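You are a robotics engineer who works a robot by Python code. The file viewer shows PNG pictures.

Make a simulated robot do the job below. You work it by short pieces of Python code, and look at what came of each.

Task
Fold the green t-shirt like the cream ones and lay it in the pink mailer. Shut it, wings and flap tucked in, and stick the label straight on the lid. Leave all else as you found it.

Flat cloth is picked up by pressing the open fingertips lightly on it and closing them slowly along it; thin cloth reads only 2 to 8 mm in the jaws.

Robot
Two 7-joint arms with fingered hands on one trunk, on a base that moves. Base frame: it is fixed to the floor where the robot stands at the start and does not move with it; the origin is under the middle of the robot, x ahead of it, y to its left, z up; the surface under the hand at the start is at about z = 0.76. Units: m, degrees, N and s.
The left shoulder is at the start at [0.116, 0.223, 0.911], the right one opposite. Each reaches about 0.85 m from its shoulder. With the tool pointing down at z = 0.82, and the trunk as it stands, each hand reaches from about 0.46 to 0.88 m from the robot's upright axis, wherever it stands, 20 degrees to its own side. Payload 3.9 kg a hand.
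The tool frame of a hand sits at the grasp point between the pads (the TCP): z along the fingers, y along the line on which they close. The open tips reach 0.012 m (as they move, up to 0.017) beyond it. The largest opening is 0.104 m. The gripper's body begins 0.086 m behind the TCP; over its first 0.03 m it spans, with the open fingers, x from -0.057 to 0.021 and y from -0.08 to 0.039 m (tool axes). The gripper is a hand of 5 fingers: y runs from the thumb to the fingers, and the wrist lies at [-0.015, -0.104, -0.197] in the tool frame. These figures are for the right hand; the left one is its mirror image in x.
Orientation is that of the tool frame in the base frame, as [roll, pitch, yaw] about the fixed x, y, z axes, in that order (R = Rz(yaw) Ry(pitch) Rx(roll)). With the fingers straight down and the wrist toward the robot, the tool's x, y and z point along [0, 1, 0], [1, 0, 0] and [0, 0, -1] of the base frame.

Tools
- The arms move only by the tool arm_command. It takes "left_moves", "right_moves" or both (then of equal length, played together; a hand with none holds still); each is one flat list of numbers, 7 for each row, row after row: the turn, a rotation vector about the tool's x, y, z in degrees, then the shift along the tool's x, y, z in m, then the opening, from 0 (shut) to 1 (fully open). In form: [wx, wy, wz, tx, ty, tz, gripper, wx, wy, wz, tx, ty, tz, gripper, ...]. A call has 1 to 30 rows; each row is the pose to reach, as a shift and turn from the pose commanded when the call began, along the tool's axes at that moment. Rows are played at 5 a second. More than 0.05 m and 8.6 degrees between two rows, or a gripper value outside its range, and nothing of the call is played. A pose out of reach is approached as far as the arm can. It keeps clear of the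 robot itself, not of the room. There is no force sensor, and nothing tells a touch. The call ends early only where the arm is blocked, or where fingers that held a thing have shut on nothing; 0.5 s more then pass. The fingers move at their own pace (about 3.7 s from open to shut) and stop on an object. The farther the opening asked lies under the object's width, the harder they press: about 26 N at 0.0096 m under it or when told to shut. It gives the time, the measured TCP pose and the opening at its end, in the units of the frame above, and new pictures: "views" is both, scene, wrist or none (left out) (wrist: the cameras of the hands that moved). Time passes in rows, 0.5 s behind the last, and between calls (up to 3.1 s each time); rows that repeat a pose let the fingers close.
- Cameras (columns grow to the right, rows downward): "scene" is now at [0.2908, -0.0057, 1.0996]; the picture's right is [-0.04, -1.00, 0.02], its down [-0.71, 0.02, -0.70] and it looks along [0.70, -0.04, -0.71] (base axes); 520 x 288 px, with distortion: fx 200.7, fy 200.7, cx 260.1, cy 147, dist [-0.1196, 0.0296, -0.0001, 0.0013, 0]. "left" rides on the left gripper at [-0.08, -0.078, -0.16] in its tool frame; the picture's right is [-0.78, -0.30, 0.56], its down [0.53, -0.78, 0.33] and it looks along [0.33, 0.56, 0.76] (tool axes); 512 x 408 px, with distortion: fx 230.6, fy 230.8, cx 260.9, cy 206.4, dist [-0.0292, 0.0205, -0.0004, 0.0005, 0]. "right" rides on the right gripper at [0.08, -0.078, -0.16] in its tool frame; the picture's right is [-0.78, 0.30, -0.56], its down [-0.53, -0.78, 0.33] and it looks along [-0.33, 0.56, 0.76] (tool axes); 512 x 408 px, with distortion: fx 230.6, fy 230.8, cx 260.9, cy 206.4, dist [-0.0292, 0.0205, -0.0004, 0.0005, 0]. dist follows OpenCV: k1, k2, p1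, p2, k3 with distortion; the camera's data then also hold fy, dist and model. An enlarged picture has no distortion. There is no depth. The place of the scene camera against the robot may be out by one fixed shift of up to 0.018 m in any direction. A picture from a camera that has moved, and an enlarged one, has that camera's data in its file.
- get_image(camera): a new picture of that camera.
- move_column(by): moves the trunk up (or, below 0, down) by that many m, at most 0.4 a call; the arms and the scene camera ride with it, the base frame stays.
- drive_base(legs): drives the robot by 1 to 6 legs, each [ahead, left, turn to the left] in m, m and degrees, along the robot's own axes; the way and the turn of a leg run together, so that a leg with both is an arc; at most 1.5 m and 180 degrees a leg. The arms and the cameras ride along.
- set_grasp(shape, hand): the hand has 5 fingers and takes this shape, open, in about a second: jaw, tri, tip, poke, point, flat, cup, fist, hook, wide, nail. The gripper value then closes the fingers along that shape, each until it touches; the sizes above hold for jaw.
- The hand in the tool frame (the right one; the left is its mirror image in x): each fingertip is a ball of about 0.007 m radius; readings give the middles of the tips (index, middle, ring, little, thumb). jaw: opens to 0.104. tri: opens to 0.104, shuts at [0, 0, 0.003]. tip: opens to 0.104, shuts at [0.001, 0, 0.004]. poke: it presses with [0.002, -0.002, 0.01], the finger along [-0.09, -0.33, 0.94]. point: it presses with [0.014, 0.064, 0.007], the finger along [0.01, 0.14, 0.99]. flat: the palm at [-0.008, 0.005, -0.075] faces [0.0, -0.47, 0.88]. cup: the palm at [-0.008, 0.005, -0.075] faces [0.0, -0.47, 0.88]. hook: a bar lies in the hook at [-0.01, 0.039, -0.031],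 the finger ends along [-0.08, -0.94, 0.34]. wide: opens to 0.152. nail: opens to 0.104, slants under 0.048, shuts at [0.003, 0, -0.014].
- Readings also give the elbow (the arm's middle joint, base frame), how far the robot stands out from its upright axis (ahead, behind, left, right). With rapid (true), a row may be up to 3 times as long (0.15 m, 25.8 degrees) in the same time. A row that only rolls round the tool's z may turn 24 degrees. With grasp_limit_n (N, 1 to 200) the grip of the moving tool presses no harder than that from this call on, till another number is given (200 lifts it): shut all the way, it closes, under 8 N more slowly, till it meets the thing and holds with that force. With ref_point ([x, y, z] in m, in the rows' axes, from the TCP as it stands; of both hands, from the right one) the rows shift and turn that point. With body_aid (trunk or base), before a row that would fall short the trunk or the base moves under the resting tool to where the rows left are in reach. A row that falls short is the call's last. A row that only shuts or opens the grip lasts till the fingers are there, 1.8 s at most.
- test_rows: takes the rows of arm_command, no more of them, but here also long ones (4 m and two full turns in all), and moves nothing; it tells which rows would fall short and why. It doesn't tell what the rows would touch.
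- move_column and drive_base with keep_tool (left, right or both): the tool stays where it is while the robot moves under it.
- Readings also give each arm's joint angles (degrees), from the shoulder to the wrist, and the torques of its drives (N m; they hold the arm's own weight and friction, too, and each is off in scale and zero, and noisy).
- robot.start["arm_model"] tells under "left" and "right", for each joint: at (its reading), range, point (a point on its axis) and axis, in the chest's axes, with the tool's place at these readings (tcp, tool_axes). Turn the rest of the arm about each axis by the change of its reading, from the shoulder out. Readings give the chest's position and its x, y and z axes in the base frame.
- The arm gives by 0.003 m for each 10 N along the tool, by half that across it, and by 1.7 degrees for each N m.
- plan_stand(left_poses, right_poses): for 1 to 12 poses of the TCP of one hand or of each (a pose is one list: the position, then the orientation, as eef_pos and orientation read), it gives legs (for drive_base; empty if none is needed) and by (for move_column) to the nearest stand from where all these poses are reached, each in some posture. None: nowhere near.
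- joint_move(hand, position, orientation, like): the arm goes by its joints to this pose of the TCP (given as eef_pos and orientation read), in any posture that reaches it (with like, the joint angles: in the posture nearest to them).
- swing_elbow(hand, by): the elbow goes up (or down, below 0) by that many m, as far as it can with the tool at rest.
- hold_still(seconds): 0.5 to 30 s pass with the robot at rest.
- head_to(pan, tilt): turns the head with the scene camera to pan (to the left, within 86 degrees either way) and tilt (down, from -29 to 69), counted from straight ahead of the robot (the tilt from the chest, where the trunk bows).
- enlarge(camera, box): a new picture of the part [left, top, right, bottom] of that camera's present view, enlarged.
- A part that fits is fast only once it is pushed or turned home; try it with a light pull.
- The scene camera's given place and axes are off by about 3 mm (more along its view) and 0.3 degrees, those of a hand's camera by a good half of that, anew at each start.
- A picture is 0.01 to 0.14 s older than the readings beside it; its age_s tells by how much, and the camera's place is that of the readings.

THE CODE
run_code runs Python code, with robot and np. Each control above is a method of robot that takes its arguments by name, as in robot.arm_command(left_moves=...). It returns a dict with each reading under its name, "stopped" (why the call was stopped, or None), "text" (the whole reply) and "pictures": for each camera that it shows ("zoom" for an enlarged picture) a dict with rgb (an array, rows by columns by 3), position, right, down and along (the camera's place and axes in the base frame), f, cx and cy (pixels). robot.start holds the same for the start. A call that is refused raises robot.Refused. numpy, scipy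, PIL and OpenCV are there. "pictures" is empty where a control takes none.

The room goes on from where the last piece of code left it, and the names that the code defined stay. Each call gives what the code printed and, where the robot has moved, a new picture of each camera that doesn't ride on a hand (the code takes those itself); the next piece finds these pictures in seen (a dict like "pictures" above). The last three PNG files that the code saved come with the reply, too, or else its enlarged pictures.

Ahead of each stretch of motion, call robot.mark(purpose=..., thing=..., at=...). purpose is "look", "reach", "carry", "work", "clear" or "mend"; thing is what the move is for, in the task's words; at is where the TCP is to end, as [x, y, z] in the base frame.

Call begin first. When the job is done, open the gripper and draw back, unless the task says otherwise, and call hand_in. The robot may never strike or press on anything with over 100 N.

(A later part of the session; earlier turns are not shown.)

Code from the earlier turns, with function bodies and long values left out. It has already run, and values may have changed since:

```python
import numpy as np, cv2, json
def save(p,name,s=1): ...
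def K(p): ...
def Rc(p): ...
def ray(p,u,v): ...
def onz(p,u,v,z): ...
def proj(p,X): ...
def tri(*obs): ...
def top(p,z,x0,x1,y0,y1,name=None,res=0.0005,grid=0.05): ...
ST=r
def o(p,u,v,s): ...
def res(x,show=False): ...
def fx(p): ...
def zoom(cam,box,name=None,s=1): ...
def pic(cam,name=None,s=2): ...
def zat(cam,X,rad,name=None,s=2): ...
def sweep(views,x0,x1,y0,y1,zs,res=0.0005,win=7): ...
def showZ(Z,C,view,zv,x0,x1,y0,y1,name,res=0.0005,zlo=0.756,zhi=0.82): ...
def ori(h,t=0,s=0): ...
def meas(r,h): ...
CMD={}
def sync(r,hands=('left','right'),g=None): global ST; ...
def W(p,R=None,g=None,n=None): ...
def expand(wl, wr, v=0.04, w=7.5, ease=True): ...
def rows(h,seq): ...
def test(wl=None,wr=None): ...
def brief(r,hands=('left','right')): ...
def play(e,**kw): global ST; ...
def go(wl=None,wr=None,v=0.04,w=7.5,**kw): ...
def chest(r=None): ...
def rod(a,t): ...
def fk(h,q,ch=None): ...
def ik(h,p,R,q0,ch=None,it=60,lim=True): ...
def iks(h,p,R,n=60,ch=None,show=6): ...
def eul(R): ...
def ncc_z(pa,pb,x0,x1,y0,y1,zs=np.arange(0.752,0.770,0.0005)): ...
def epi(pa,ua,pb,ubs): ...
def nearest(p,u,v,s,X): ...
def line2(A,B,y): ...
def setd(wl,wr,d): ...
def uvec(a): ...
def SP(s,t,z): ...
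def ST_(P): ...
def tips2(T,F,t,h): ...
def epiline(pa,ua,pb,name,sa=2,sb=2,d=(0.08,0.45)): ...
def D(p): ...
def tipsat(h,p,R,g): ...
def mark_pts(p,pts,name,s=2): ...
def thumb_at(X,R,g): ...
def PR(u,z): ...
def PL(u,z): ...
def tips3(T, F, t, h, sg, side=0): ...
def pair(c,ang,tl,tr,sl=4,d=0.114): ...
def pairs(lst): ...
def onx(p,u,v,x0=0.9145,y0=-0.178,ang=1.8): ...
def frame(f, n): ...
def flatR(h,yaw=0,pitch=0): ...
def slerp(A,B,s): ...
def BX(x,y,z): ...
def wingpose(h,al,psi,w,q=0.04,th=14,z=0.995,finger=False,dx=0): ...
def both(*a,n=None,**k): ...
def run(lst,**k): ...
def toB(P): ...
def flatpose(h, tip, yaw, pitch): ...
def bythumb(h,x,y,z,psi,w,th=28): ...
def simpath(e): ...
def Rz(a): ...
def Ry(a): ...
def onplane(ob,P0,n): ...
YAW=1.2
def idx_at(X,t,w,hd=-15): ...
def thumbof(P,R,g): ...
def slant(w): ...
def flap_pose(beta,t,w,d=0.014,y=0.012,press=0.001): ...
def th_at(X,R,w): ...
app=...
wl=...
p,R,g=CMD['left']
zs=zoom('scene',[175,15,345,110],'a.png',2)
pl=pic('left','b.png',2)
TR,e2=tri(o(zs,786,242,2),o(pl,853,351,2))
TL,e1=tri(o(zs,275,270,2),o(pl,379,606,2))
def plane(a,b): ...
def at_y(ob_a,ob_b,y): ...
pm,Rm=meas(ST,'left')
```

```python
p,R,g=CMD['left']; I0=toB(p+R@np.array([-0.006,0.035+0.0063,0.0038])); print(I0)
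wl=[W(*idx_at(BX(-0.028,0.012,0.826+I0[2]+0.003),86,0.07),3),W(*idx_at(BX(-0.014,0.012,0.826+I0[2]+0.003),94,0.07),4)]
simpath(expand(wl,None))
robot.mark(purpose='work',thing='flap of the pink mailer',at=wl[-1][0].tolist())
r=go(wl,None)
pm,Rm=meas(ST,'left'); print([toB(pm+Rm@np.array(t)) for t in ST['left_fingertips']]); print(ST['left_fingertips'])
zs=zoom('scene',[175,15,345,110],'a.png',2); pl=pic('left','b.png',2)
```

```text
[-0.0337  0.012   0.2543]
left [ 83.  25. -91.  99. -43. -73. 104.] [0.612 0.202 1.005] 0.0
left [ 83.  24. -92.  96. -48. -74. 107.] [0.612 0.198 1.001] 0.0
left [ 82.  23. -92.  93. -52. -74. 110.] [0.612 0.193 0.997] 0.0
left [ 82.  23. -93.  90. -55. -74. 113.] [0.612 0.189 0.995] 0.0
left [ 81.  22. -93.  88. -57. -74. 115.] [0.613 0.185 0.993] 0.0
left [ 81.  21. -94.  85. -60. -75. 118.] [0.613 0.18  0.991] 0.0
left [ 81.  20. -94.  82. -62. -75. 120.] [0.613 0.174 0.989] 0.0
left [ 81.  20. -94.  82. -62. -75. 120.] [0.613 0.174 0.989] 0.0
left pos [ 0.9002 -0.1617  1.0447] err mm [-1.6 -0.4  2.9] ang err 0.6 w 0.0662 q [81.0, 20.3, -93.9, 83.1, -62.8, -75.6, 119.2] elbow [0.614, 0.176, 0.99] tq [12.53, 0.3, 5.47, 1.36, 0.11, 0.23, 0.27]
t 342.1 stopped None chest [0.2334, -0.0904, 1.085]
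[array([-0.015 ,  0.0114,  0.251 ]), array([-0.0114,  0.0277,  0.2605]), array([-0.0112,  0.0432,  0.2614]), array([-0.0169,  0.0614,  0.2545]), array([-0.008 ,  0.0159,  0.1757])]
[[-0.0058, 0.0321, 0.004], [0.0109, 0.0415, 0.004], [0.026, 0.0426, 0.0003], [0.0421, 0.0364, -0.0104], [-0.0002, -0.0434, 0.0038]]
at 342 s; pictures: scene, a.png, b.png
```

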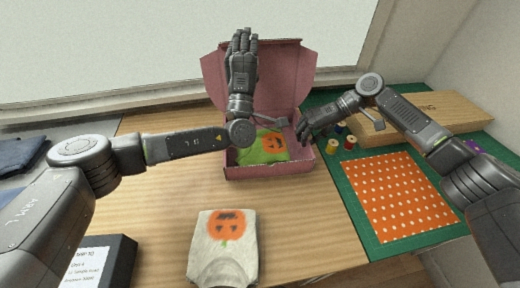

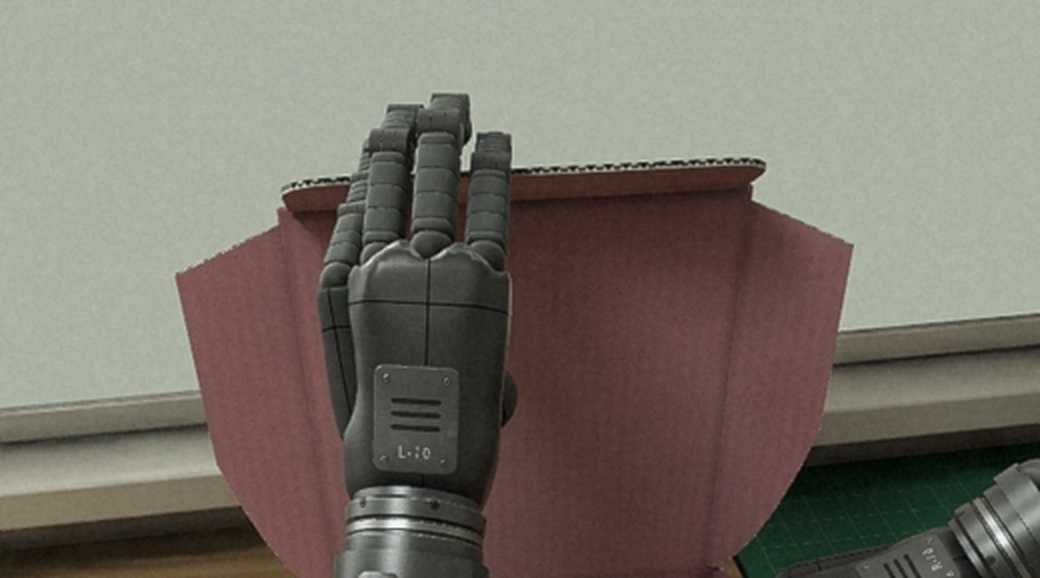

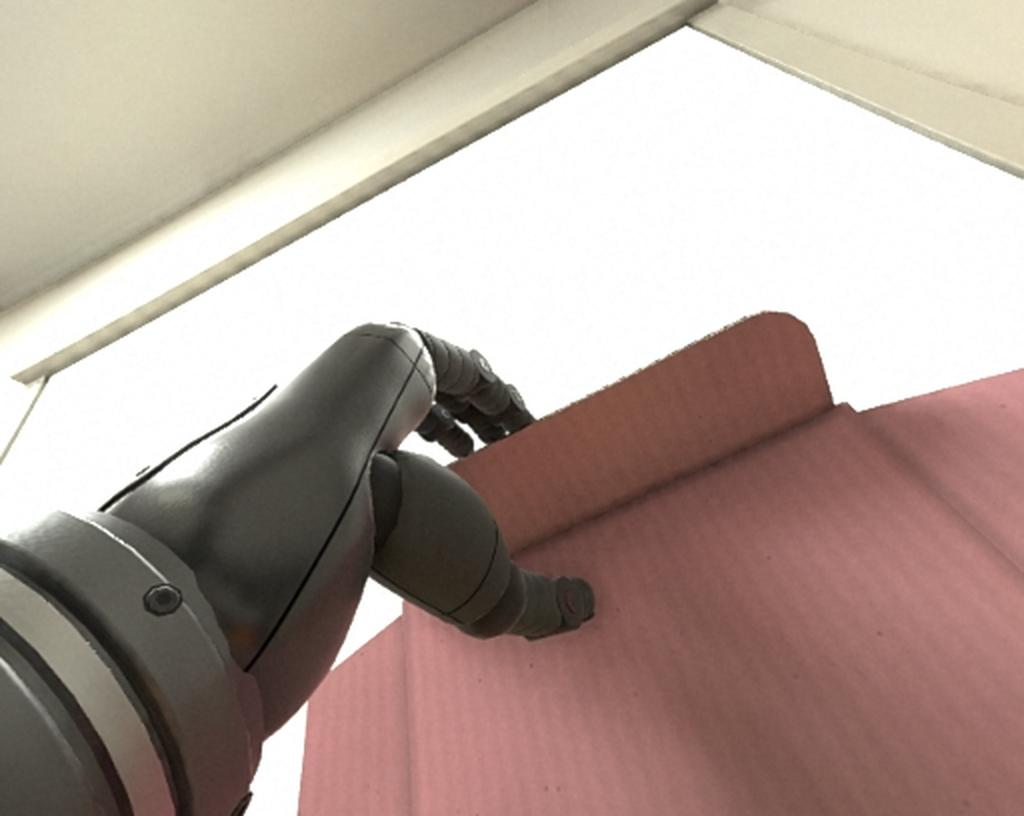

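```python
TR,e2=tri(o(zs,752,186,2),o(pl,848,403,2)); print('TR',toB(TR),e2)
E=toB(at_y((o(zs,520,173,2),o(zs,740,162,2)),(o(pl,535,421,2),o(pl,755,315,2)),-0.03)); C=toB(at_y((o(zs,520,204,2),o(zs,745,191,2)),(o(pl,530,545,2),o(pl,830,405,2)),-0.03))
print('edge',E,'crease',C, np.degrees(np.arctan2(C[0]-E[0],E[2]-C[2])),np.linalg.norm(E-C))
```

```text
TR [ 0.021  -0.1225  0.2173] [0.0009, 0.0009]
edge [-0.0246 -0.03    0.2471] crease [ 0.0199 -0.03    0.2165] 55.4860129860738 0.054005647852794054
at 342 s; pictures: none, as the robot has not moved
```

```python
def flap2(b,t,q,cx,press=0.004,yi=0.032):
    b=np.radians(b); X=np.array([cx-q*np.sin(b),0.2165+q*np.cos(b)])+(0.0085-press)*np.array([np.cos(b),np.sin(b)])
    R=ori(YAW-15,t,0); return BX(X[0],0.012,0.826+X[1])-R@np.array([-0.006,yi,0.004]),R,0.07/0.104
print(flap2(55.5,94,0.0484,0.02)[0],CMD['left'][0])
wl=[W(*flap2(b,t,q,cx),2) for b,t,q,cx in [(75,88,0.045,0.016),(95,82,0.042,0.012),(115,76,0.039,0.008),(135,72,0.037,0.005)]]
robot.mark(purpose='work',thing='flap of the pink mailer',at=wl[-1][0].tolist())
r=go(wl,None)
pm,Rm=meas(ST,'left'); print([toB(pm+Rm@np.array(t)) for t in ST['left_fingertips']]); print(ST['left_fingertips'])
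zs=zoom('scene',[175,15,345,110],'a.png',2); pl=pic('left','b.png',2)
```

```text
[ 0.8976 -0.1611  1.0414] [ 0.9018 -0.1613  1.0418]
left pos [ 0.8775 -0.1594  0.9938] err mm [-1.5 -1.   3.5] ang err 0.8 w 0.0699 q [81.3, 25.1, -92.2, 98.5, -39.2, -72.9, 103.9] elbow [0.61, 0.203, 0.994] tq [12.22, 0.71, 5.8, 1.93, 0.18, 0.19, 0.02]
t 344.2 stopped None chest [0.2337, -0.0904, 1.0843]
[array([-0.0235,  0.0104,  0.2063]), array([-0.019 ,  0.0268,  0.2079]), array([-0.0186,  0.0446,  0.2085]), array([-0.0262,  0.0623,  0.2139]), array([-0.0465,  0.0226,  0.1252])]
[[-0.006, 0.0416, 0.0041], [0.011, 0.0431, 0.0037], [0.0283, 0.0425, -0.0005], [0.0434, 0.0441, -0.0135], [-0.0002, -0.0434, 0.0038]]
at 344 s; pictures: scene, a.png, b.png
```

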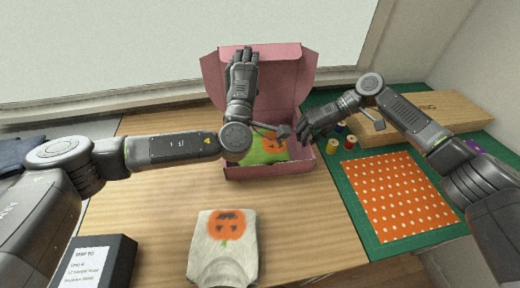

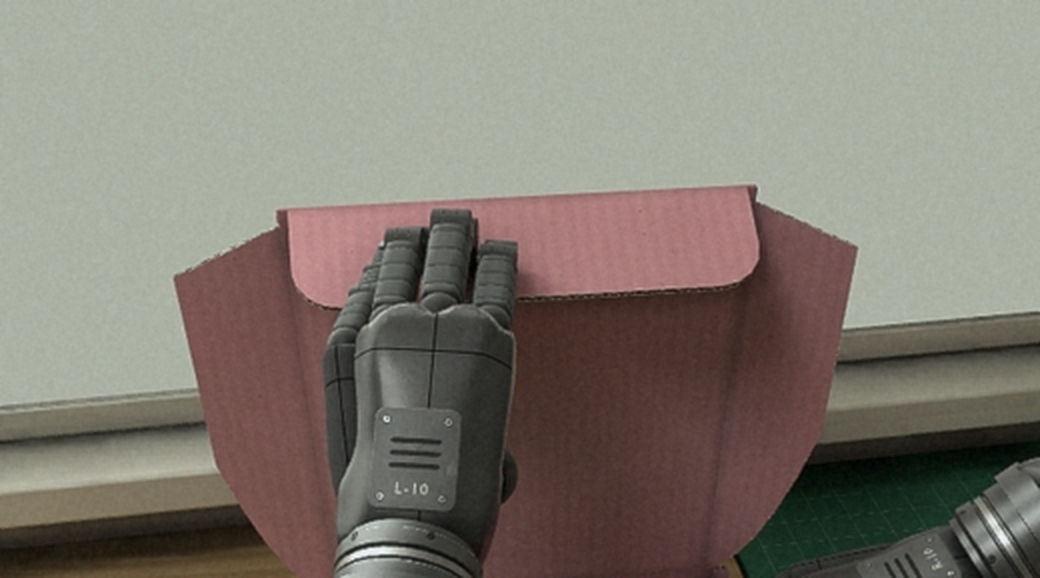

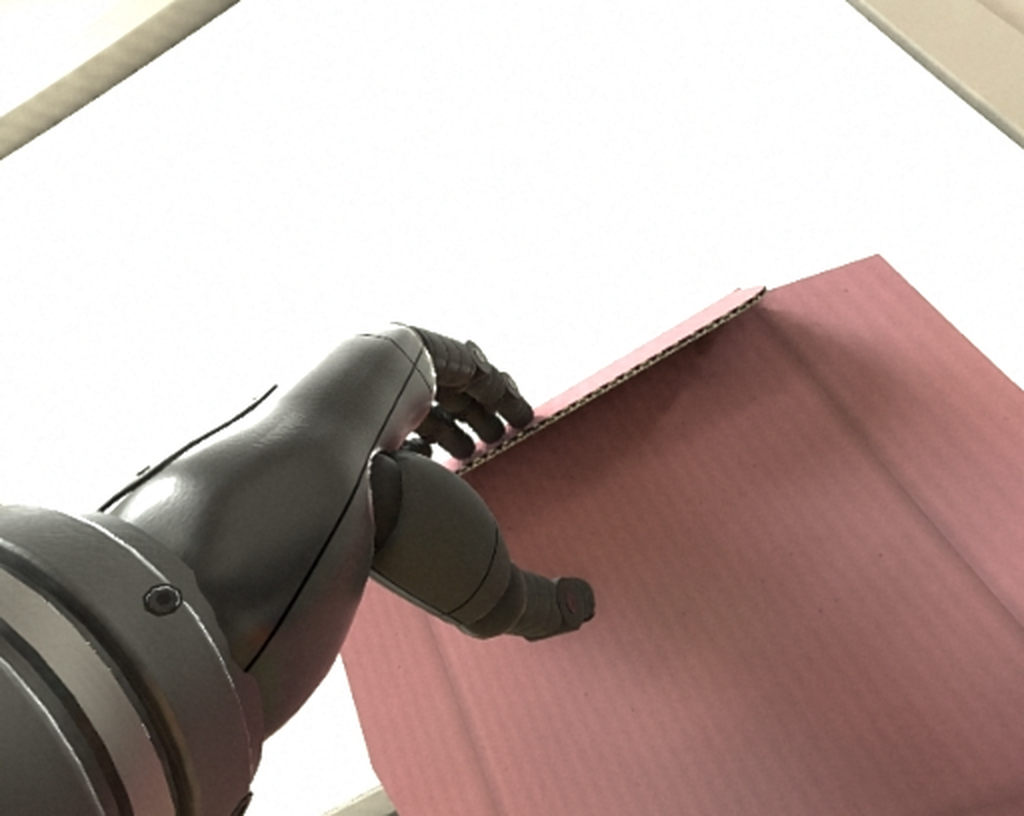

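```python
E=toB(at_y((o(zs,520,299,2),o(zs,725,287,2)),(o(pl,540,425,2),o(pl,760,295,2)),-0.03))
TR,e2=tri(o(zs,756,186,2),o(pl,742,289,2)); wR,e1=tri(o(zs,858,247,2),o(pl,878,254,2)); print('TR',toB(TR),e2,'wR',toB(wR),e1,'edge',E)
C=toB(TR); print(np.degrees(np.arctan2(C[0]-E[0],E[2]-C[2])),np.hypot(*(E-C)[[0,2]]))
```

```text
TR [ 0.0158 -0.1226  0.2179] [0.0007, 0.0007] wR [-0.003  -0.1731  0.1935] [0.001, 0.001] edge [-0.0334 -0.03    0.1947]
115.24597356156946 0.0543955880563856
at 344 s; pictures: none, as the robot has not moved
```

```python
I=lambda x,z,t,w=0.07,y=0.012: idx_at(BX(x,y,0.826+z),t,w)
wl=[W(*I(-0.0175,0.1885,69),3),W(*I(-0.024,0.208,72),2),W(*I(-0.028,0.228,74),2),W(*I(-0.040,0.255,74,0.08),2),W(*I(-0.085,0.262,72,0.09,0.03),2)]
robot.mark(purpose='work',thing='flap of the pink mailer',at=wl[0][0].tolist())
r=go(wl,None)
zs=zoom('scene',[175,15,345,110],'a.png',2); pl=pic('left','b.png',2)
```

```text
left pos [ 0.8121 -0.141   1.0399] err mm [-0.3 -0.7 -0.5] ang err 0.4 w 0.0913 q [84.2, 30.1, -90.3, 116.6, -33.2, -81.8, 94.0] elbow [0.607, 0.23, 1.012] tq [13.0, 0.65, 7.57, 2.44, -1.13, -0.11, 0.04]
t 347.0 stopped None chest [0.2344, -0.0904, 1.0842]
at 347 s; pictures: scene, a.png, b.png
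```

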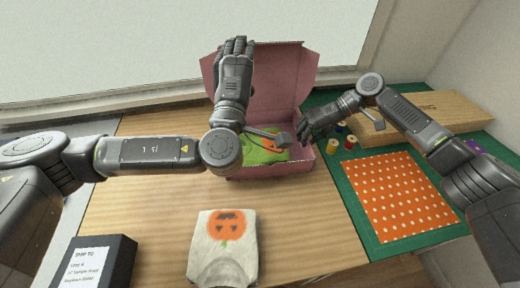

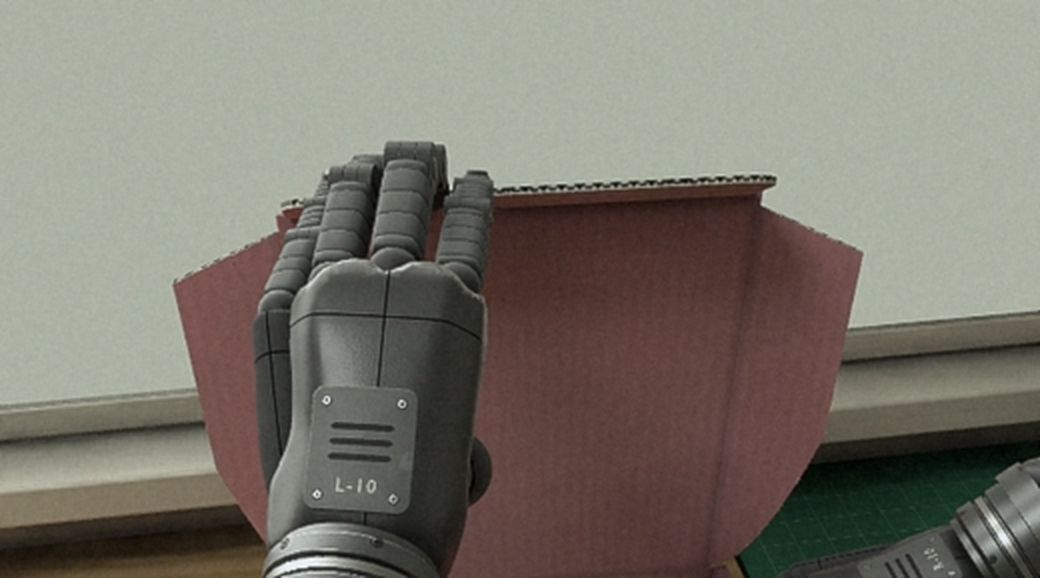

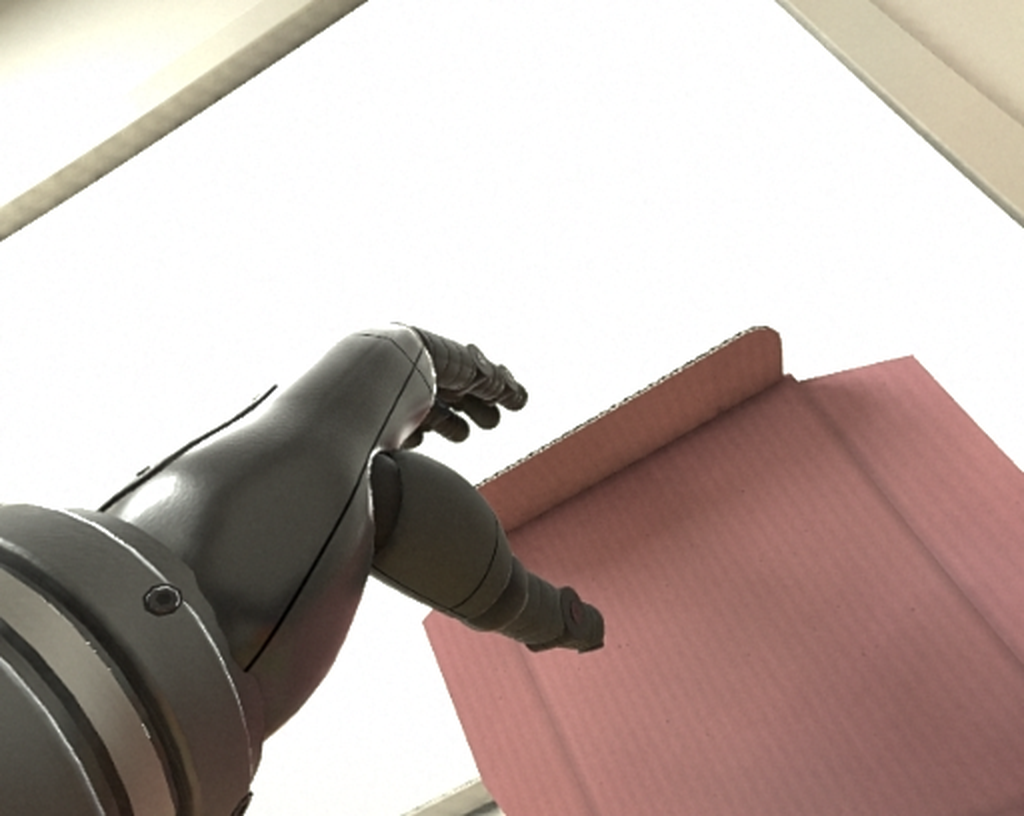

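```python
E=toB(at_y((o(zs,520,189,2),o(zs,760,179,2)),(o(pl,490,480,2),o(pl,745,331,2)),-0.03))
TR,e2=tri(o(zs,762,193,2),o(pl,792,374,2)); wR,e1=tri(o(zs,863,253,2),o(pl,913,356,2)); wL,e3=tri(o(zs,174,286,2),o(pl,424,622,2))
C=toB(at_y((o(zs,520,206,2),o(zs,755,195,2)),(o(pl,512,529,2),o(pl,780,377,2)),-0.03))
print('TR',toB(TR),e2,'wR',toB(wR),e1,'wL',toB(wL),e3,'edge',E,'crease',C)
print(np.degrees(np.arctan2(C[0]-E[0],E[2]-C[2])),np.hypot(*(E-C)[[0,2]]))
z1=zoom('scene',[200,95,350,195],'a.png',2); pr=pic('right','b.png',2)
```

```text
TR [ 0.0084 -0.1228  0.2172] [0.0011, 0.0011] wR [-0.0071 -0.1743  0.1919] [0.0009, 0.0009] wL [0.0104 0.1601 0.1921] [0.0012, 0.0012] edge [-0.0386 -0.03    0.2441] crease [ 0.0085 -0.03    0.2183]
61.28736339462349 0.05370335185069924
at 347 s; pictures: a.png, b.png
```

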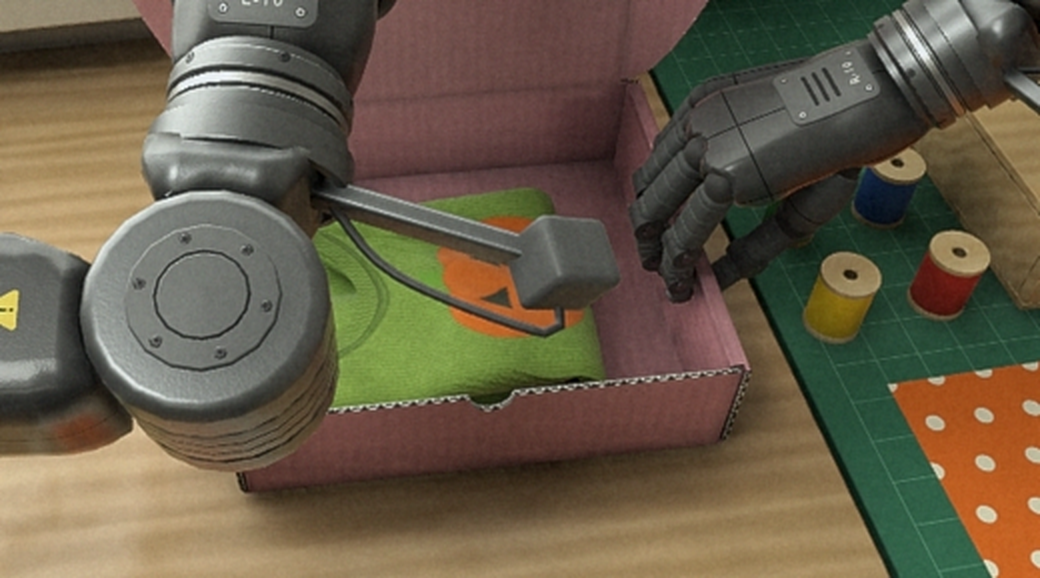

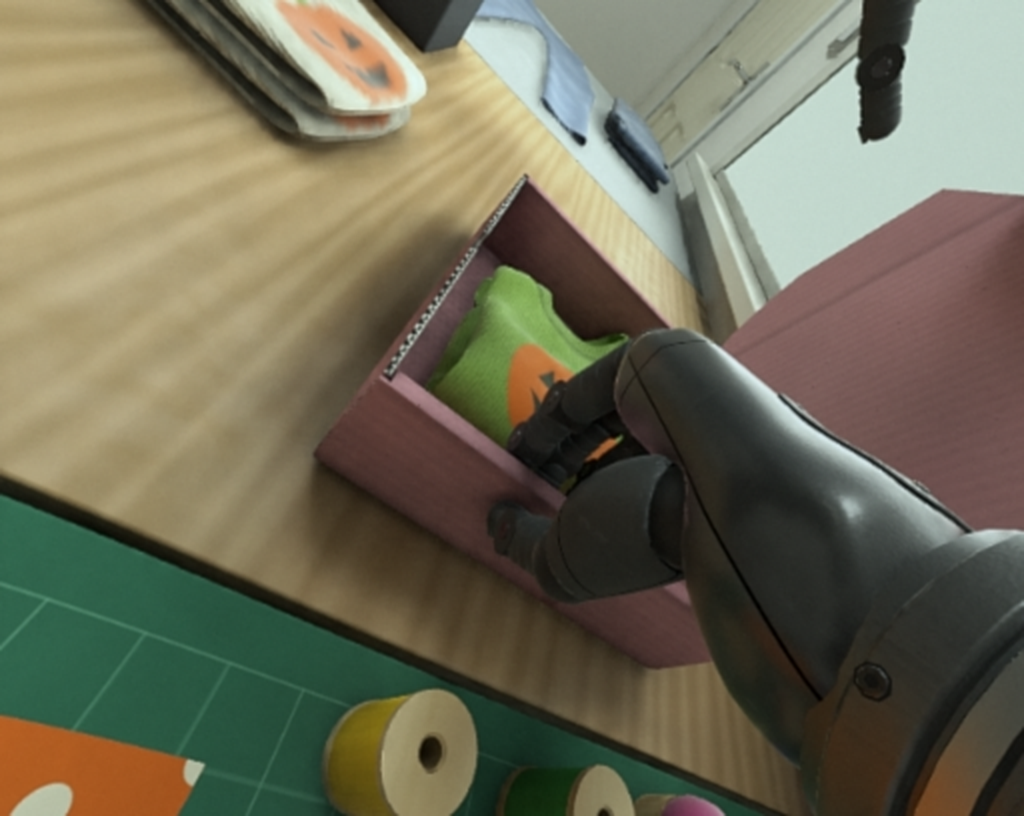

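```python
FL,e1=tri(o(z1,240,412,2),o(pr,527,175,2)); FR,e2=tri(o(z1,750,366,2),o(pr,388,378,2)); print(FL.round(4),e1,FR.round(4),e2)
FF=np.array([0,0.882,0.471]); NN=np.array([0,-0.471,0.882])
def fl(h,X,yaw,pitch,xt=-0.028,f=0.035):
    # X: point on the pad plane, on the ring finger, f along the fingers
    R=flatR(h,yaw,pitch); R=Rz(YAW-1.8)@R; sx=1 if h=='right' else -1
    return np.array(X)-R@(np.array([xt*sx,0,0])+f*FF-0.060*NN),R
def lidpt(phi,r,dep,y):
    a=np.radians(phi); return BX(-r*np.cos(a)-dep*np.sin(a),y,0.826+r*np.sin(a)-dep*np.cos(a))
def seq(h):
    sg=1 if h=='left' else -1
    return [W(*fl(h,BX(-0.03,sg*0.235,0.99),8,33)),W(*fl(h,BX(0.0,sg*0.17,0.99),2,35)),W(*fl(h,lidpt(92,0.165,0.05,sg*0.114),2,35)),W(*fl(h,lidpt(60,0.165,0.045,sg*0.114),2,27)),W(*fl(h,lidpt(27,0.17,0.035,sg*0.114),2,18))]
for back,up in ((0,0),(0.10,0),(0.10,0.04)):
    print('back',back,'up',up); d=uvec(-8.1)*back-np.array([0,0,up])
    for h in ('left','right'):
        q=np.array(ST[h+'_joint angles'],float); e=expand(*([seq(h),None] if h=='left' else [None,seq(h)]),w=8.4)[h]; n=len(e)
        key=[s[0] for s in seq(h)]
        for i,(p,R,g) in enumerate(e):
            q,err=ik(h,p+d*min(1,(i+1)/10),R,q)
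            if any(np.allclose(p,k) for k in key): pts=fk(h,q)[2]; print('  ',h,q.round(0),(pts[3]-d).round(3),(pts[5]-d).round(3),round(err,4))
```

```text
[ 0.6988 -0.0627  0.8304] [0.0002, 0.0002] [ 0.6923 -0.3076  0.8288] [0.0005, 0.0005]
back 0 up 0
   left [ 72.  54. -48. 106.  62. -56. 125.] [0.529 0.351 1.003] [0.712 0.141 1.121] 0.0
   left [ 78.  39. -53.  98.  50. -63. 135.] [0.58  0.283 1.001] [0.74  0.058 1.127] 0.0
   left [ 78.  34. -55. 105.  42. -70. 146.] [0.594 0.254 0.997] [0.697 0.001 1.129] 0.0
   left [ 67.  39. -59. 125.  22. -72. 158.] [0.563 0.281 0.952] [0.602 0.    1.058] 0.0
   left [ 50.  40. -68. 131.  -9. -67. 165.] [0.513 0.295 0.893] [ 0.542 -0.001  0.952] 0.0
   right [ 97.  49. -82.  75. 115. -42.  74.] [ 0.434 -0.58   1.081] [ 0.726 -0.507  1.121] 0.0
   right [103.  39. -91.  75. 102. -35.  97.] [ 0.473 -0.545  1.106] [ 0.75  -0.423  1.127] 0.0
   right [110.  41. -99.  91.  86. -31. 122.] [ 0.463 -0.551  1.131] [ 0.705 -0.368  1.129] 0.0
   right [100.  54. -98. 114.  44. -28. 153.] [ 0.41  -0.596  1.087] [ 0.61  -0.371  1.058] 0.0
   right [ 70.  59. -84. 122.   1. -27. 171.] [ 0.364 -0.608  0.997] [ 0.549 -0.373  0.952] 0.0002
back 0.1 up 0
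   left [ 81.  41. -54.  80.  68. -51. 110.] [0.48  0.306 1.016] [0.712 0.141 1.121] 0.0
   left [ 86.  28. -58.  68.  57. -53. 120.] [0.514 0.235 1.03 ] [0.74  0.058 1.127] 0.0
   left [ 85.  26. -60.  78.  49. -57. 134.] [0.517 0.222 1.026] [0.697 0.001 1.129] 0.0
   left [ 74.  34. -62. 103.  27. -59. 151.] [0.487 0.267 0.973] [0.602 0.    1.058] 0.0
   left [ 57.  36. -65. 112.  -1. -54. 162.] [0.445 0.283 0.908] [ 0.542 -0.001  0.952] 0.0
   right [ 112.  -12.  -63.    3.  124. -104.  -20.] [ 0.454 -0.262  1.169] [ 0.747 -0.246  1.244] 0.5927
   right [ 117.  -22.  -63.    3.  124. -109.  -32.] [ 0.435 -0.204  1.185] [ 0.716 -0.133  1.276] 0.7782
   right [ 119.  -22.  -67.    3.  123. -111.  -34.] [ 0.431 -0.203  1.195] [ 0.707 -0.132  1.297] 0.7559
   right [ 120.   36. -129.   90.   25.   -4. -171.] [ 0.371 -0.515  1.175] [ 0.61  -0.371  1.058] 0.0001
   right [  88.   49. -101.  101.   -6.  -16. -171.] [ 0.332 -0.565  1.039] [ 0.549 -0.373  0.952] 0.0001
back 0.1 up 0.04
   left [ 79.  43. -59.  80.  68. -45. 111.] [0.474 0.313 1.048] [0.712 0.141 1.121] 0.0
   left [ 83.  29. -62.  69.  57. -47. 122.] [0.51  0.242 1.057] [0.74  0.058 1.127] 0.0
   left [ 83.  27. -64.  79.  47. -53. 136.] [0.513 0.229 1.052] [0.697 0.001 1.129] 0.0
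   left [ 70.  34. -65. 102.  23. -54. 154.] [0.48  0.271 0.999] [0.602 0.    1.058] 0.0
   left [ 54.  35. -66. 108.  -7. -50. 165.] [0.433 0.281 0.932] [ 0.542 -0.001  0.952] 0.0
   right [ 115.  -22.  -61.    3.  128. -114.  -53.] [ 0.437 -0.204  1.219] [ 0.72  -0.134  1.304] 0.8507
   right [ 112.  -22.  -62.    3.  127. -111.  -35.] [ 0.442 -0.205  1.205] [ 0.728 -0.135  1.276] 0.7891
   right [ 115.  -22.  -65.    3.  125. -113.  -38.] [ 0.439 -0.204  1.215] [ 0.722 -0.134  1.297] 0.7713
   right [ 112.   37. -124.   89.   19.   -6. -171.] [ 0.376 -0.523  1.176] [ 0.61  -0.371  1.058] 0.0001
   right [  78.   48.  -94.   97.  -13.  -14. -171.] [ 0.328 -0.56   1.041] [ 0.549 -0.373  0.952] 0.0001
at 347 s; pictures: none, as the robot has not moved
```

```python
HB=np.array([0.920,-0.186,0.826]); YAW=-1.0
print(toB(TR),toB(wR),toB(wL),toB(FR))
def ft(h,X,yaw,pitch): return fl(h,X,yaw,pitch,xt=-0.019,f=0.082)
def seq(h):
    sg=1 if h=='left' else -1
    return [W(*ft(h,BX(0.02,sg*0.245,0.985),8,28)),W(*ft(h,BX(0.04,sg*0.175,0.975),3,32)),W(*ft(h,lidpt(92,0.15,0.005,sg*0.113),3,32)),W(*ft(h,lidpt(60,0.15,0.005,sg*0.113),3,29)),W(*ft(h,lidpt(25,0.15,0.005,sg*0.113),3,26))]
pL,RL,_=CMD['left']; pR,RR,_=CMD['right']
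sL,sR=seq('left'),seq('right')
wl=[W(pL+[-0.02,0.05,0.003],slerp(RL,sL[0][1],0.15),0.9,4),W(pL+[-0.022,0.095,0.0],slerp(RL,sL[0][1],0.4),0.9,3),W(sL[0][0]+[-0.02,-0.01,0],slerp(RL,sL[0][1],0.8),0.9),W(*sL[0][:2],0.9)]
wr=[W(None,None,0.28,4),W(pR+[0,-0.008,0.055],None,0.4,3),W([0.765,-0.385,0.96],slerp(RR,sR[0][1],0.5),0.7),W(*sR[0][:2],0.9)]
e=expand(wl,wr,w=8.4); print(len(e['left']))
for h in e:
    for p,R_,g_ in e[h][1::3]: print(h,np.round([toB(t) for t in tipsat(h,p,R_,g_)],3)[[0,2,3]].tolist())
simpath(expand(wl+sL[1:],wr+sR[1:],w=8.4))
test(wl+sL[1:],wr+sR[1:])
```

```text
[ 0.0085 -0.1154  0.2172] [-0.005  -0.1675  0.1919] [-0.0004  0.1673  0.1921] [-0.2255 -0.1255  0.0028]
26
left [[-0.096, 0.063, 0.264], [-0.092, 0.097, 0.261], [-0.138, 0.067, 0.166]]
left [[-0.099, 0.108, 0.261], [-0.095, 0.14, 0.251], [-0.158, 0.094, 0.172]]
left [[-0.091, 0.151, 0.248], [-0.09, 0.18, 0.229], [-0.169, 0.118, 0.181]]
left [[-0.066, 0.171, 0.238], [-0.068, 0.195, 0.214], [-0.154, 0.129, 0.192]]
left [[-0.042, 0.188, 0.226], [-0.048, 0.208, 0.199], [-0.137, 0.142, 0.205]]
left [[-0.02, 0.204, 0.214], [-0.03, 0.218, 0.184], [-0.118, 0.158, 0.218]]
left [[-0.014, 0.206, 0.208], [-0.026, 0.218, 0.178], [-0.111, 0.162, 0.224]]
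left [[-0.008, 0.208, 0.202], [-0.022, 0.217, 0.172], [-0.104, 0.168, 0.23]]
left [[-0.002, 0.21, 0.196], [-0.019, 0.216, 0.167], [-0.096, 0.173, 0.236]]
right [[-0.16, -0.106, -0.014], [-0.126, -0.106, -0.009], [-0.153, -0.134, -0.019]]
right [[-0.16, -0.1, 0.001], [-0.127, -0.1, 0.007], [-0.152, -0.145, -0.007]]
right [[-0.16, -0.101, 0.044], [-0.127, -0.101, 0.049], [-0.152, -0.156, 0.033]]
right [[-0.149, -0.121, 0.082], [-0.116, -0.13, 0.078], [-0.163, -0.182, 0.059]]
right [[-0.134, -0.146, 0.117], [-0.107, -0.163, 0.104], [-0.176, -0.203, 0.088]]
right [[-0.118, -0.177, 0.148], [-0.101, -0.197, 0.126], [-0.189, -0.219, 0.12]]
right [[-0.073, -0.187, 0.169], [-0.068, -0.206, 0.141], [-0.164, -0.204, 0.155]]
right [[-0.034, -0.198, 0.184], [-0.04, -0.213, 0.154], [-0.134, -0.188, 0.194]]
right [[-0.002, -0.21, 0.196], [-0.019, -0.216, 0.167], [-0.096, -0.173, 0.236]]
left [ 84.  32. -88. 119. -30. -82.  96.] [0.602 0.242 1.011] 0.0
left [ 79.  50. -71. 132.   0. -76. 116.] [0.551 0.33  1.014] 0.0
left [ 78.  57. -61. 119.  32. -56. 125.] [0.524 0.362 1.025] 0.0
left [ 78.  58. -59. 108.  55. -47. 123.] [0.519 0.367 1.028] 0.0
left [ 82.  43. -61.  97.  53. -54. 135.] [0.575 0.301 1.022] 0.0
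left [ 68.  44. -67. 131.  18. -69. 164.] [0.552 0.304 0.962] 0.0
left [ 63.  44. -70. 134.  11. -69. 166.] [0.541 0.307 0.944] 0.0
right [ 75.  33. -64.  62. 115. -78. -81.] [ 0.478 -0.517  0.977] 0.0
right [ 79.  35. -63.  64. 117. -82. -76.] [ 0.48  -0.525  1.001] 0.0002
right [ 77.  46. -57.  64. 132. -73. -35.] [ 0.434 -0.569  1.004] 0.0
right [ 82.  53. -66.  74. 130. -47.  22.] [ 0.408 -0.593  1.03 ] 0.0
right [104.  43. -94.  79. 100. -31.  99.] [ 0.459 -0.558  1.109] 0.0
right [ 95.  59. -97. 123.  31. -31. 163.] [ 0.385 -0.61   1.069] 0.0
right [ 88.  61. -95. 127.  21. -32. 167.] [ 0.372 -0.615  1.05 ] 0.0
every row is in reach
left fingertips at the last pose, as now bent (base frame): [[0.762, -0.108, 0.922], [0.754, -0.108, 0.907], [0.746, -0.103, 0.892], [0.733, -0.088, 0.882], [0.672, -0.151, 0.957]]
right fingertips at the last pose, as now bent (base frame): [[0.727, -0.242, 0.937], [0.719, -0.242, 0.922], [0.71, -0.245, 0.908], [0.697, -0.256, 0.897], [0.707, -0.234, 0.941]]
at 347 s; pictures: scene
```

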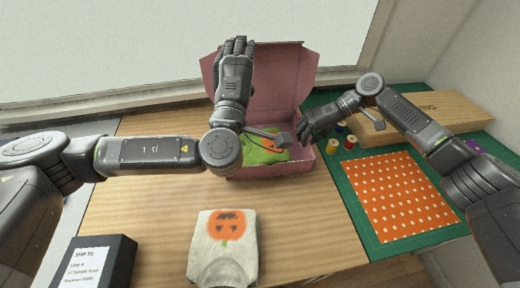

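```python
robot.mark(purpose='reach',thing='wings of the pink mailer',at=sR[0][0].tolist())
r=play(e)
for h in ('left','right'):
    r=robot.set_grasp(shape='flat',hand=h); ST=r; CMD[h][2]=1.0
for h,sx in (('left',-1),('right',1)):
    print(h,r[h+'_shape'],r[h+'_grip_width'],[(round(t[0]*sx,4),round(float(np.array(t)@FF),4),round(float(np.array(t)@NN),4)) for t in r[h+'_fingertips']], r[h+'_eef_pos'],CMD[h][0].round(4))
ps=pic('scene','a.png',2); pl=pic('left','b.png',2); pr=pic('right','c.png',2)
```

```text
left pos [0.8722 0.0095 1.0404] err mm [-0.   0.2  0.1] ang err 0.2 w 0.0952 q [77.0, 58.2, -56.6, 103.7, 66.5, -44.6, 120.2] elbow [0.519, 0.367, 1.026] tq [12.4, 2.89, 8.05, 1.69, -0.34, 1.03, -0.01]
right pos [ 0.8649 -0.3791  1.0397] err mm [-0.5  0.4 -0.6] ang err 0.3 w 0.0936 q [97.7, 52.7, -84.1, 77.9, 117.5, -35.7, 70.8] elbow [0.416, -0.593, 1.084] tq [17.37, 0.66, 7.47, 0.08, 0.18, 1.08, 0.06]
t 353.4 stopped None chest [0.2339, -0.0898, 1.0851]
left flat 0.0959 [(0.0117, 0.0733, -0.0673), (-0.0106, 0.0854, -0.0665), (-0.0326, 0.0749, -0.0675), (-0.0541, 0.0491, -0.0642), (0.0397, 0.0281, -0.0683)] [0.8722, 0.0094, 1.0404] [0.8722 0.0093 1.0403]
right flat 0.0 [(0.0108, 0.0716, -0.0593), (-0.01, 0.0832, -0.0627), (-0.0318, 0.0744, -0.0608), (-0.054, 0.049, -0.0662), (0.0489, 0.024, -0.0641)] [0.8649, -0.3794, 1.0398] [ 0.8654 -0.3795  1.0403]
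at 355 s; pictures: scene, a.png, b.png, c.png
```

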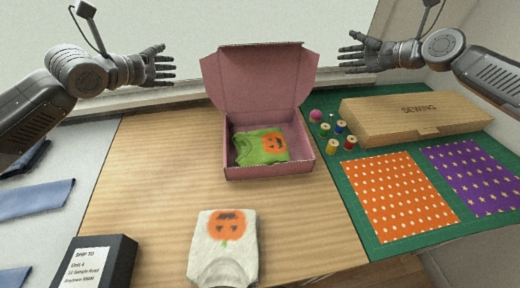

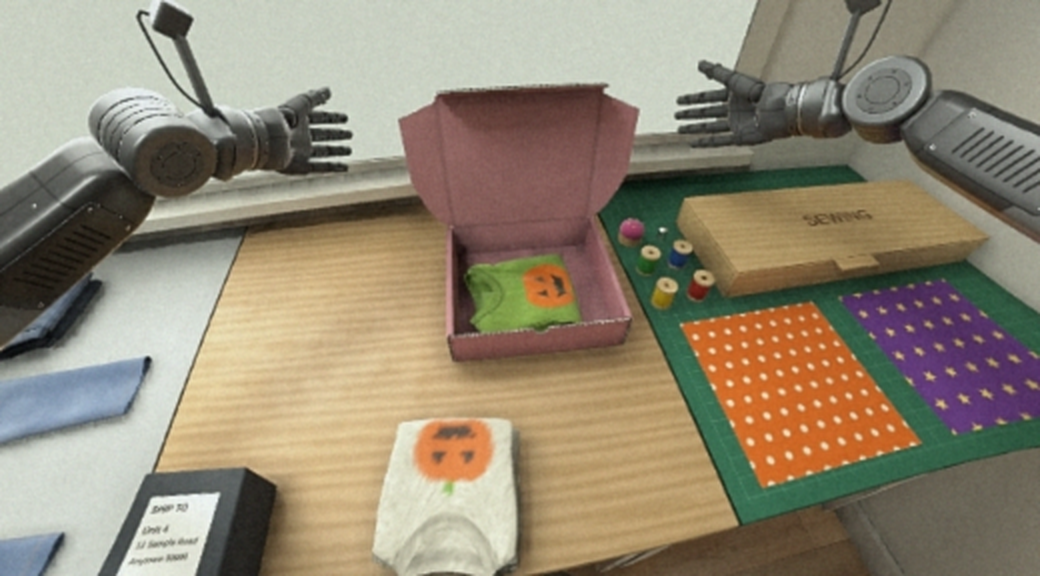

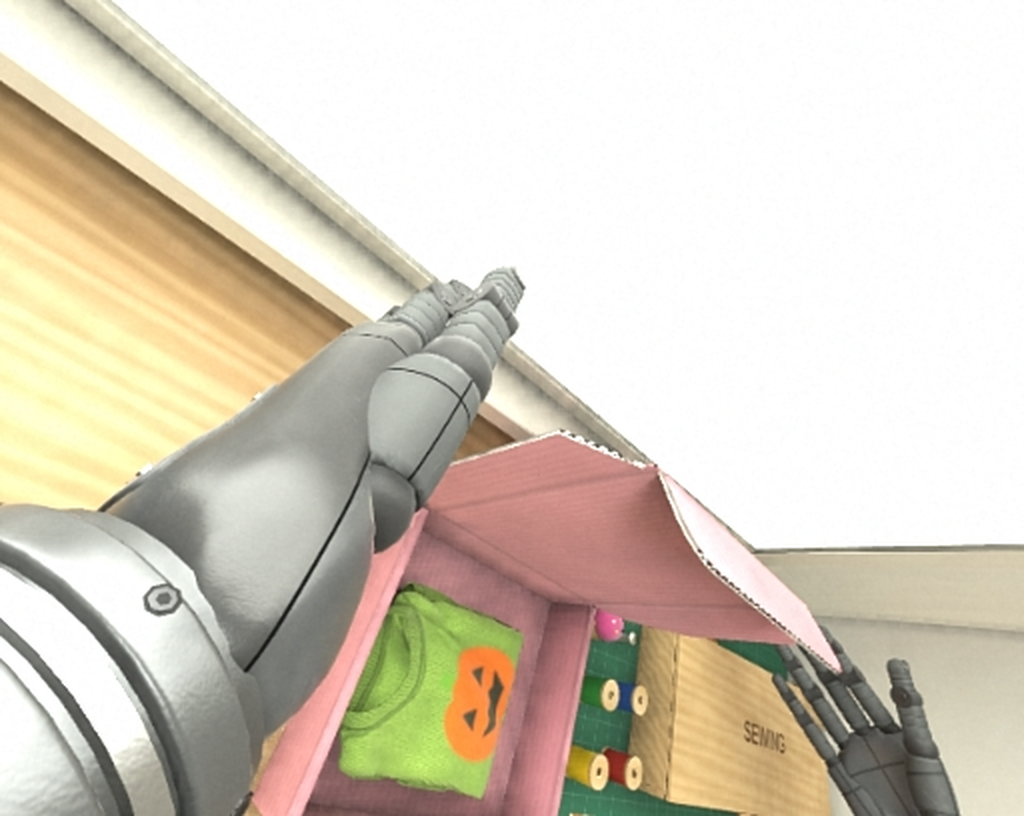

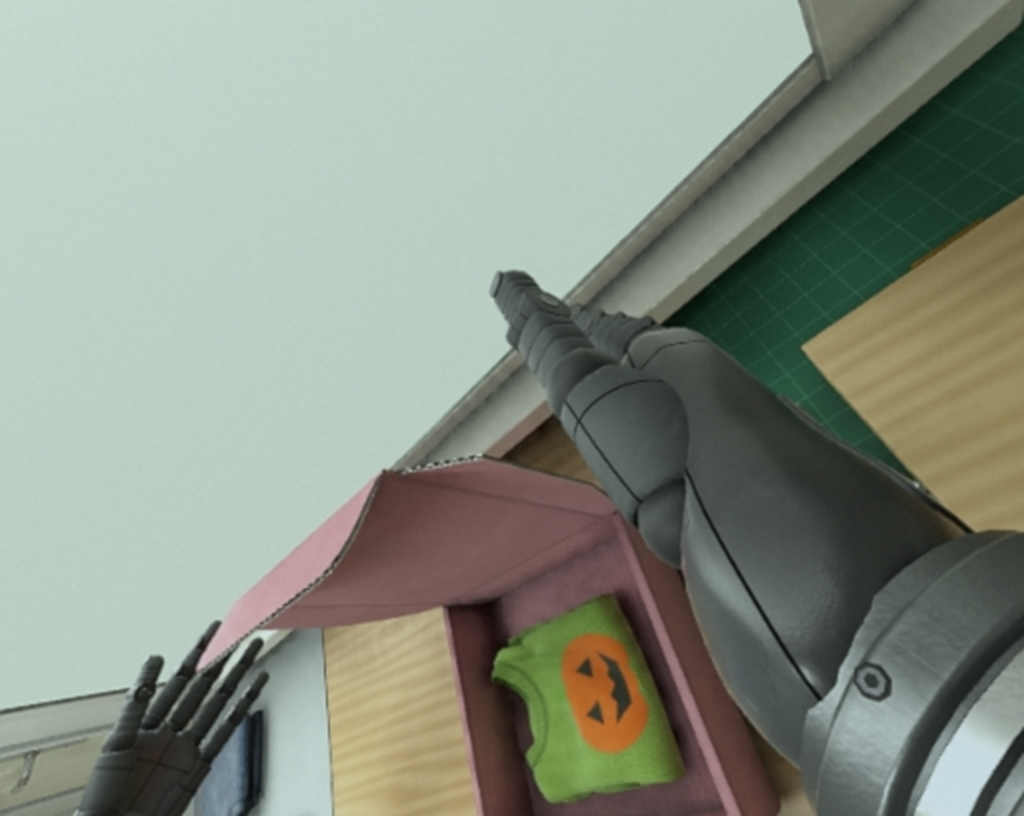

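```python
zs=zoom('scene',[185,30,335,113],'a.png',2); zl=zoom('left',[210,185,430,361],'b.png',2); zr=zoom('right',[90,190,330,381],'c.png',2)
```

```text
at 355 s; pictures: a.png, b.png, c.png
```

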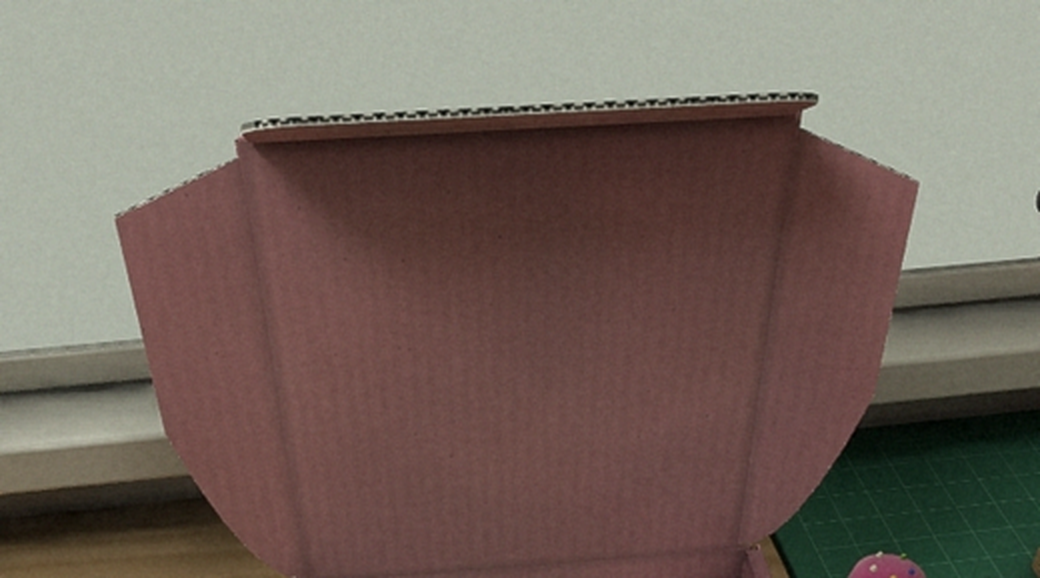

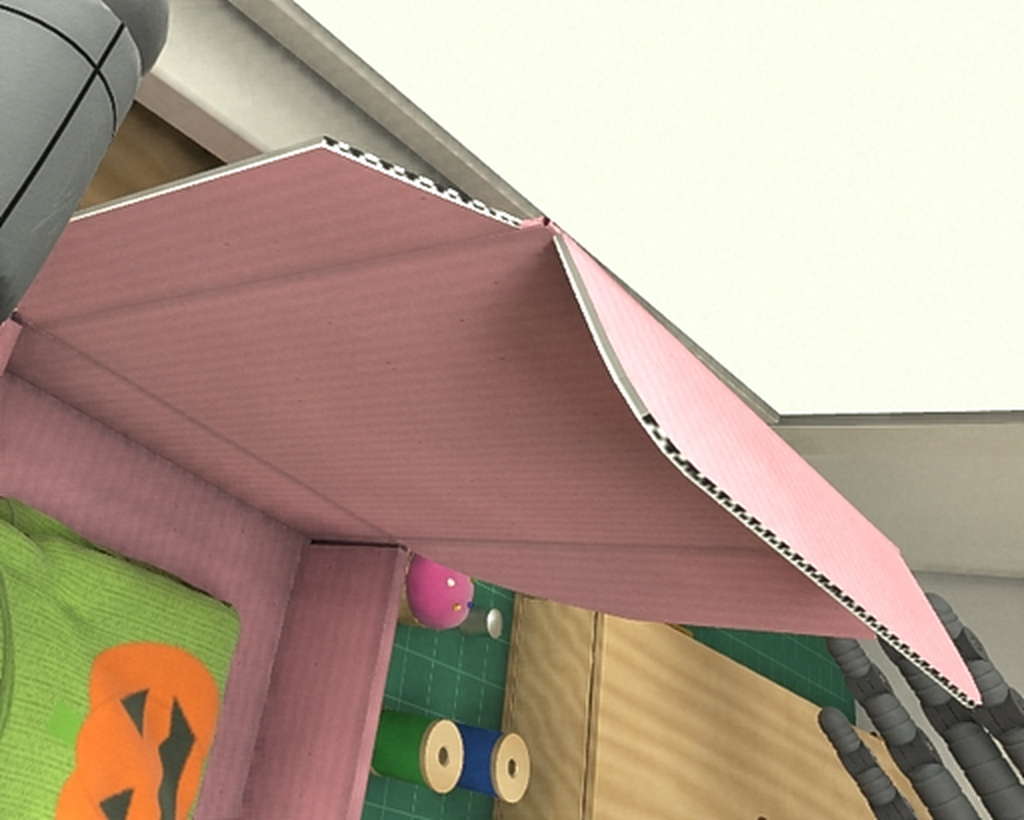

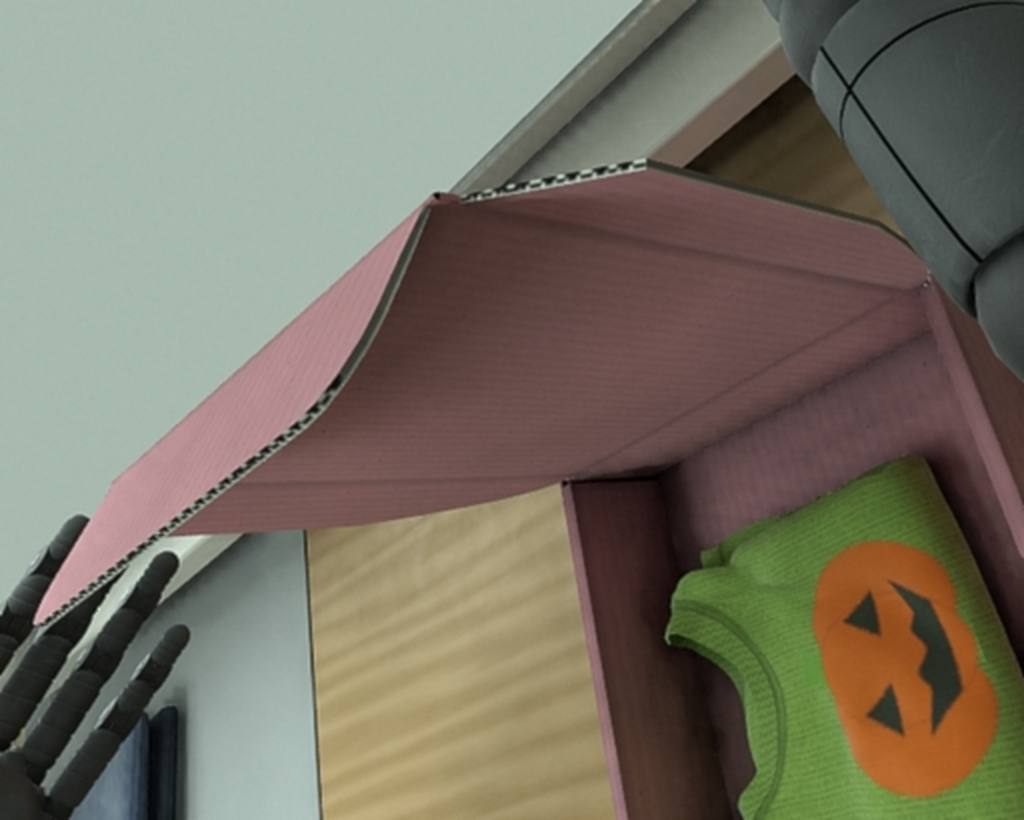

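```python
pts={'TL':(o(zs,236,139,2),o(zl,547,220,2),o(zr,113,481,2)),'TR':(o(zs,802,110,2),o(zl,900,548,2),o(zr,436,196,2)),
'wL':(o(zs,115,216,2),o(zl,325,143,2)),'wR':(o(zs,919,182,2),o(zr,646,164,2)),'hL':(o(zl,18,317,2),o(zr,567,483,2)),'hR':(o(zl,402,547,2),o(zr,926,285,2)),
'kL':(o(zs,166,433,2),o(pl,452,465,2))}
for k,v in pts.items():
    X,e_=tri(*v); print(k,X.round(4),toB(X),e_)
X,e_=tri(o(pl,395,500,2),o(pr,120,775,2)); p,R,_=CMD['left']; t=R.T@(X-p); print('thumb root',-t[0],t@FF,t@NN,e_)
```

```text
TL [ 0.9312 -0.0696  1.0444] [0.0092 0.1166 0.2184] [0.0018, 0.0019, 0.0016]
TR [ 0.9253 -0.2999  1.0442] [ 0.0073 -0.1138  0.2182] [0.0021, 0.0025, 0.0022]
wL [ 0.9289 -0.0173  1.0168] [0.0059 0.1688 0.1908] [0.0015, 0.0015]
wR [ 0.9061 -0.3516  1.0199] [-0.0111 -0.1658  0.1939] [0.0008, 0.0008]
hL [ 0.9195 -0.0594  0.8251] [-0.0027  0.1266 -0.0009] [0.001, 0.001]
hR [ 0.9135 -0.3052  0.822 ] [-0.0044 -0.1193 -0.004 ] [0.0015, 0.0015]
kL [ 0.9245 -0.0173  0.9175] [0.0015 0.1688 0.0915] [0.0013, 0.0013]
thumb root 0.008973748209793164 -0.0511799349473312 -0.06462928339065695 [0.0074, 0.0074]
at 355 s; pictures: none, as the robot has not moved
```

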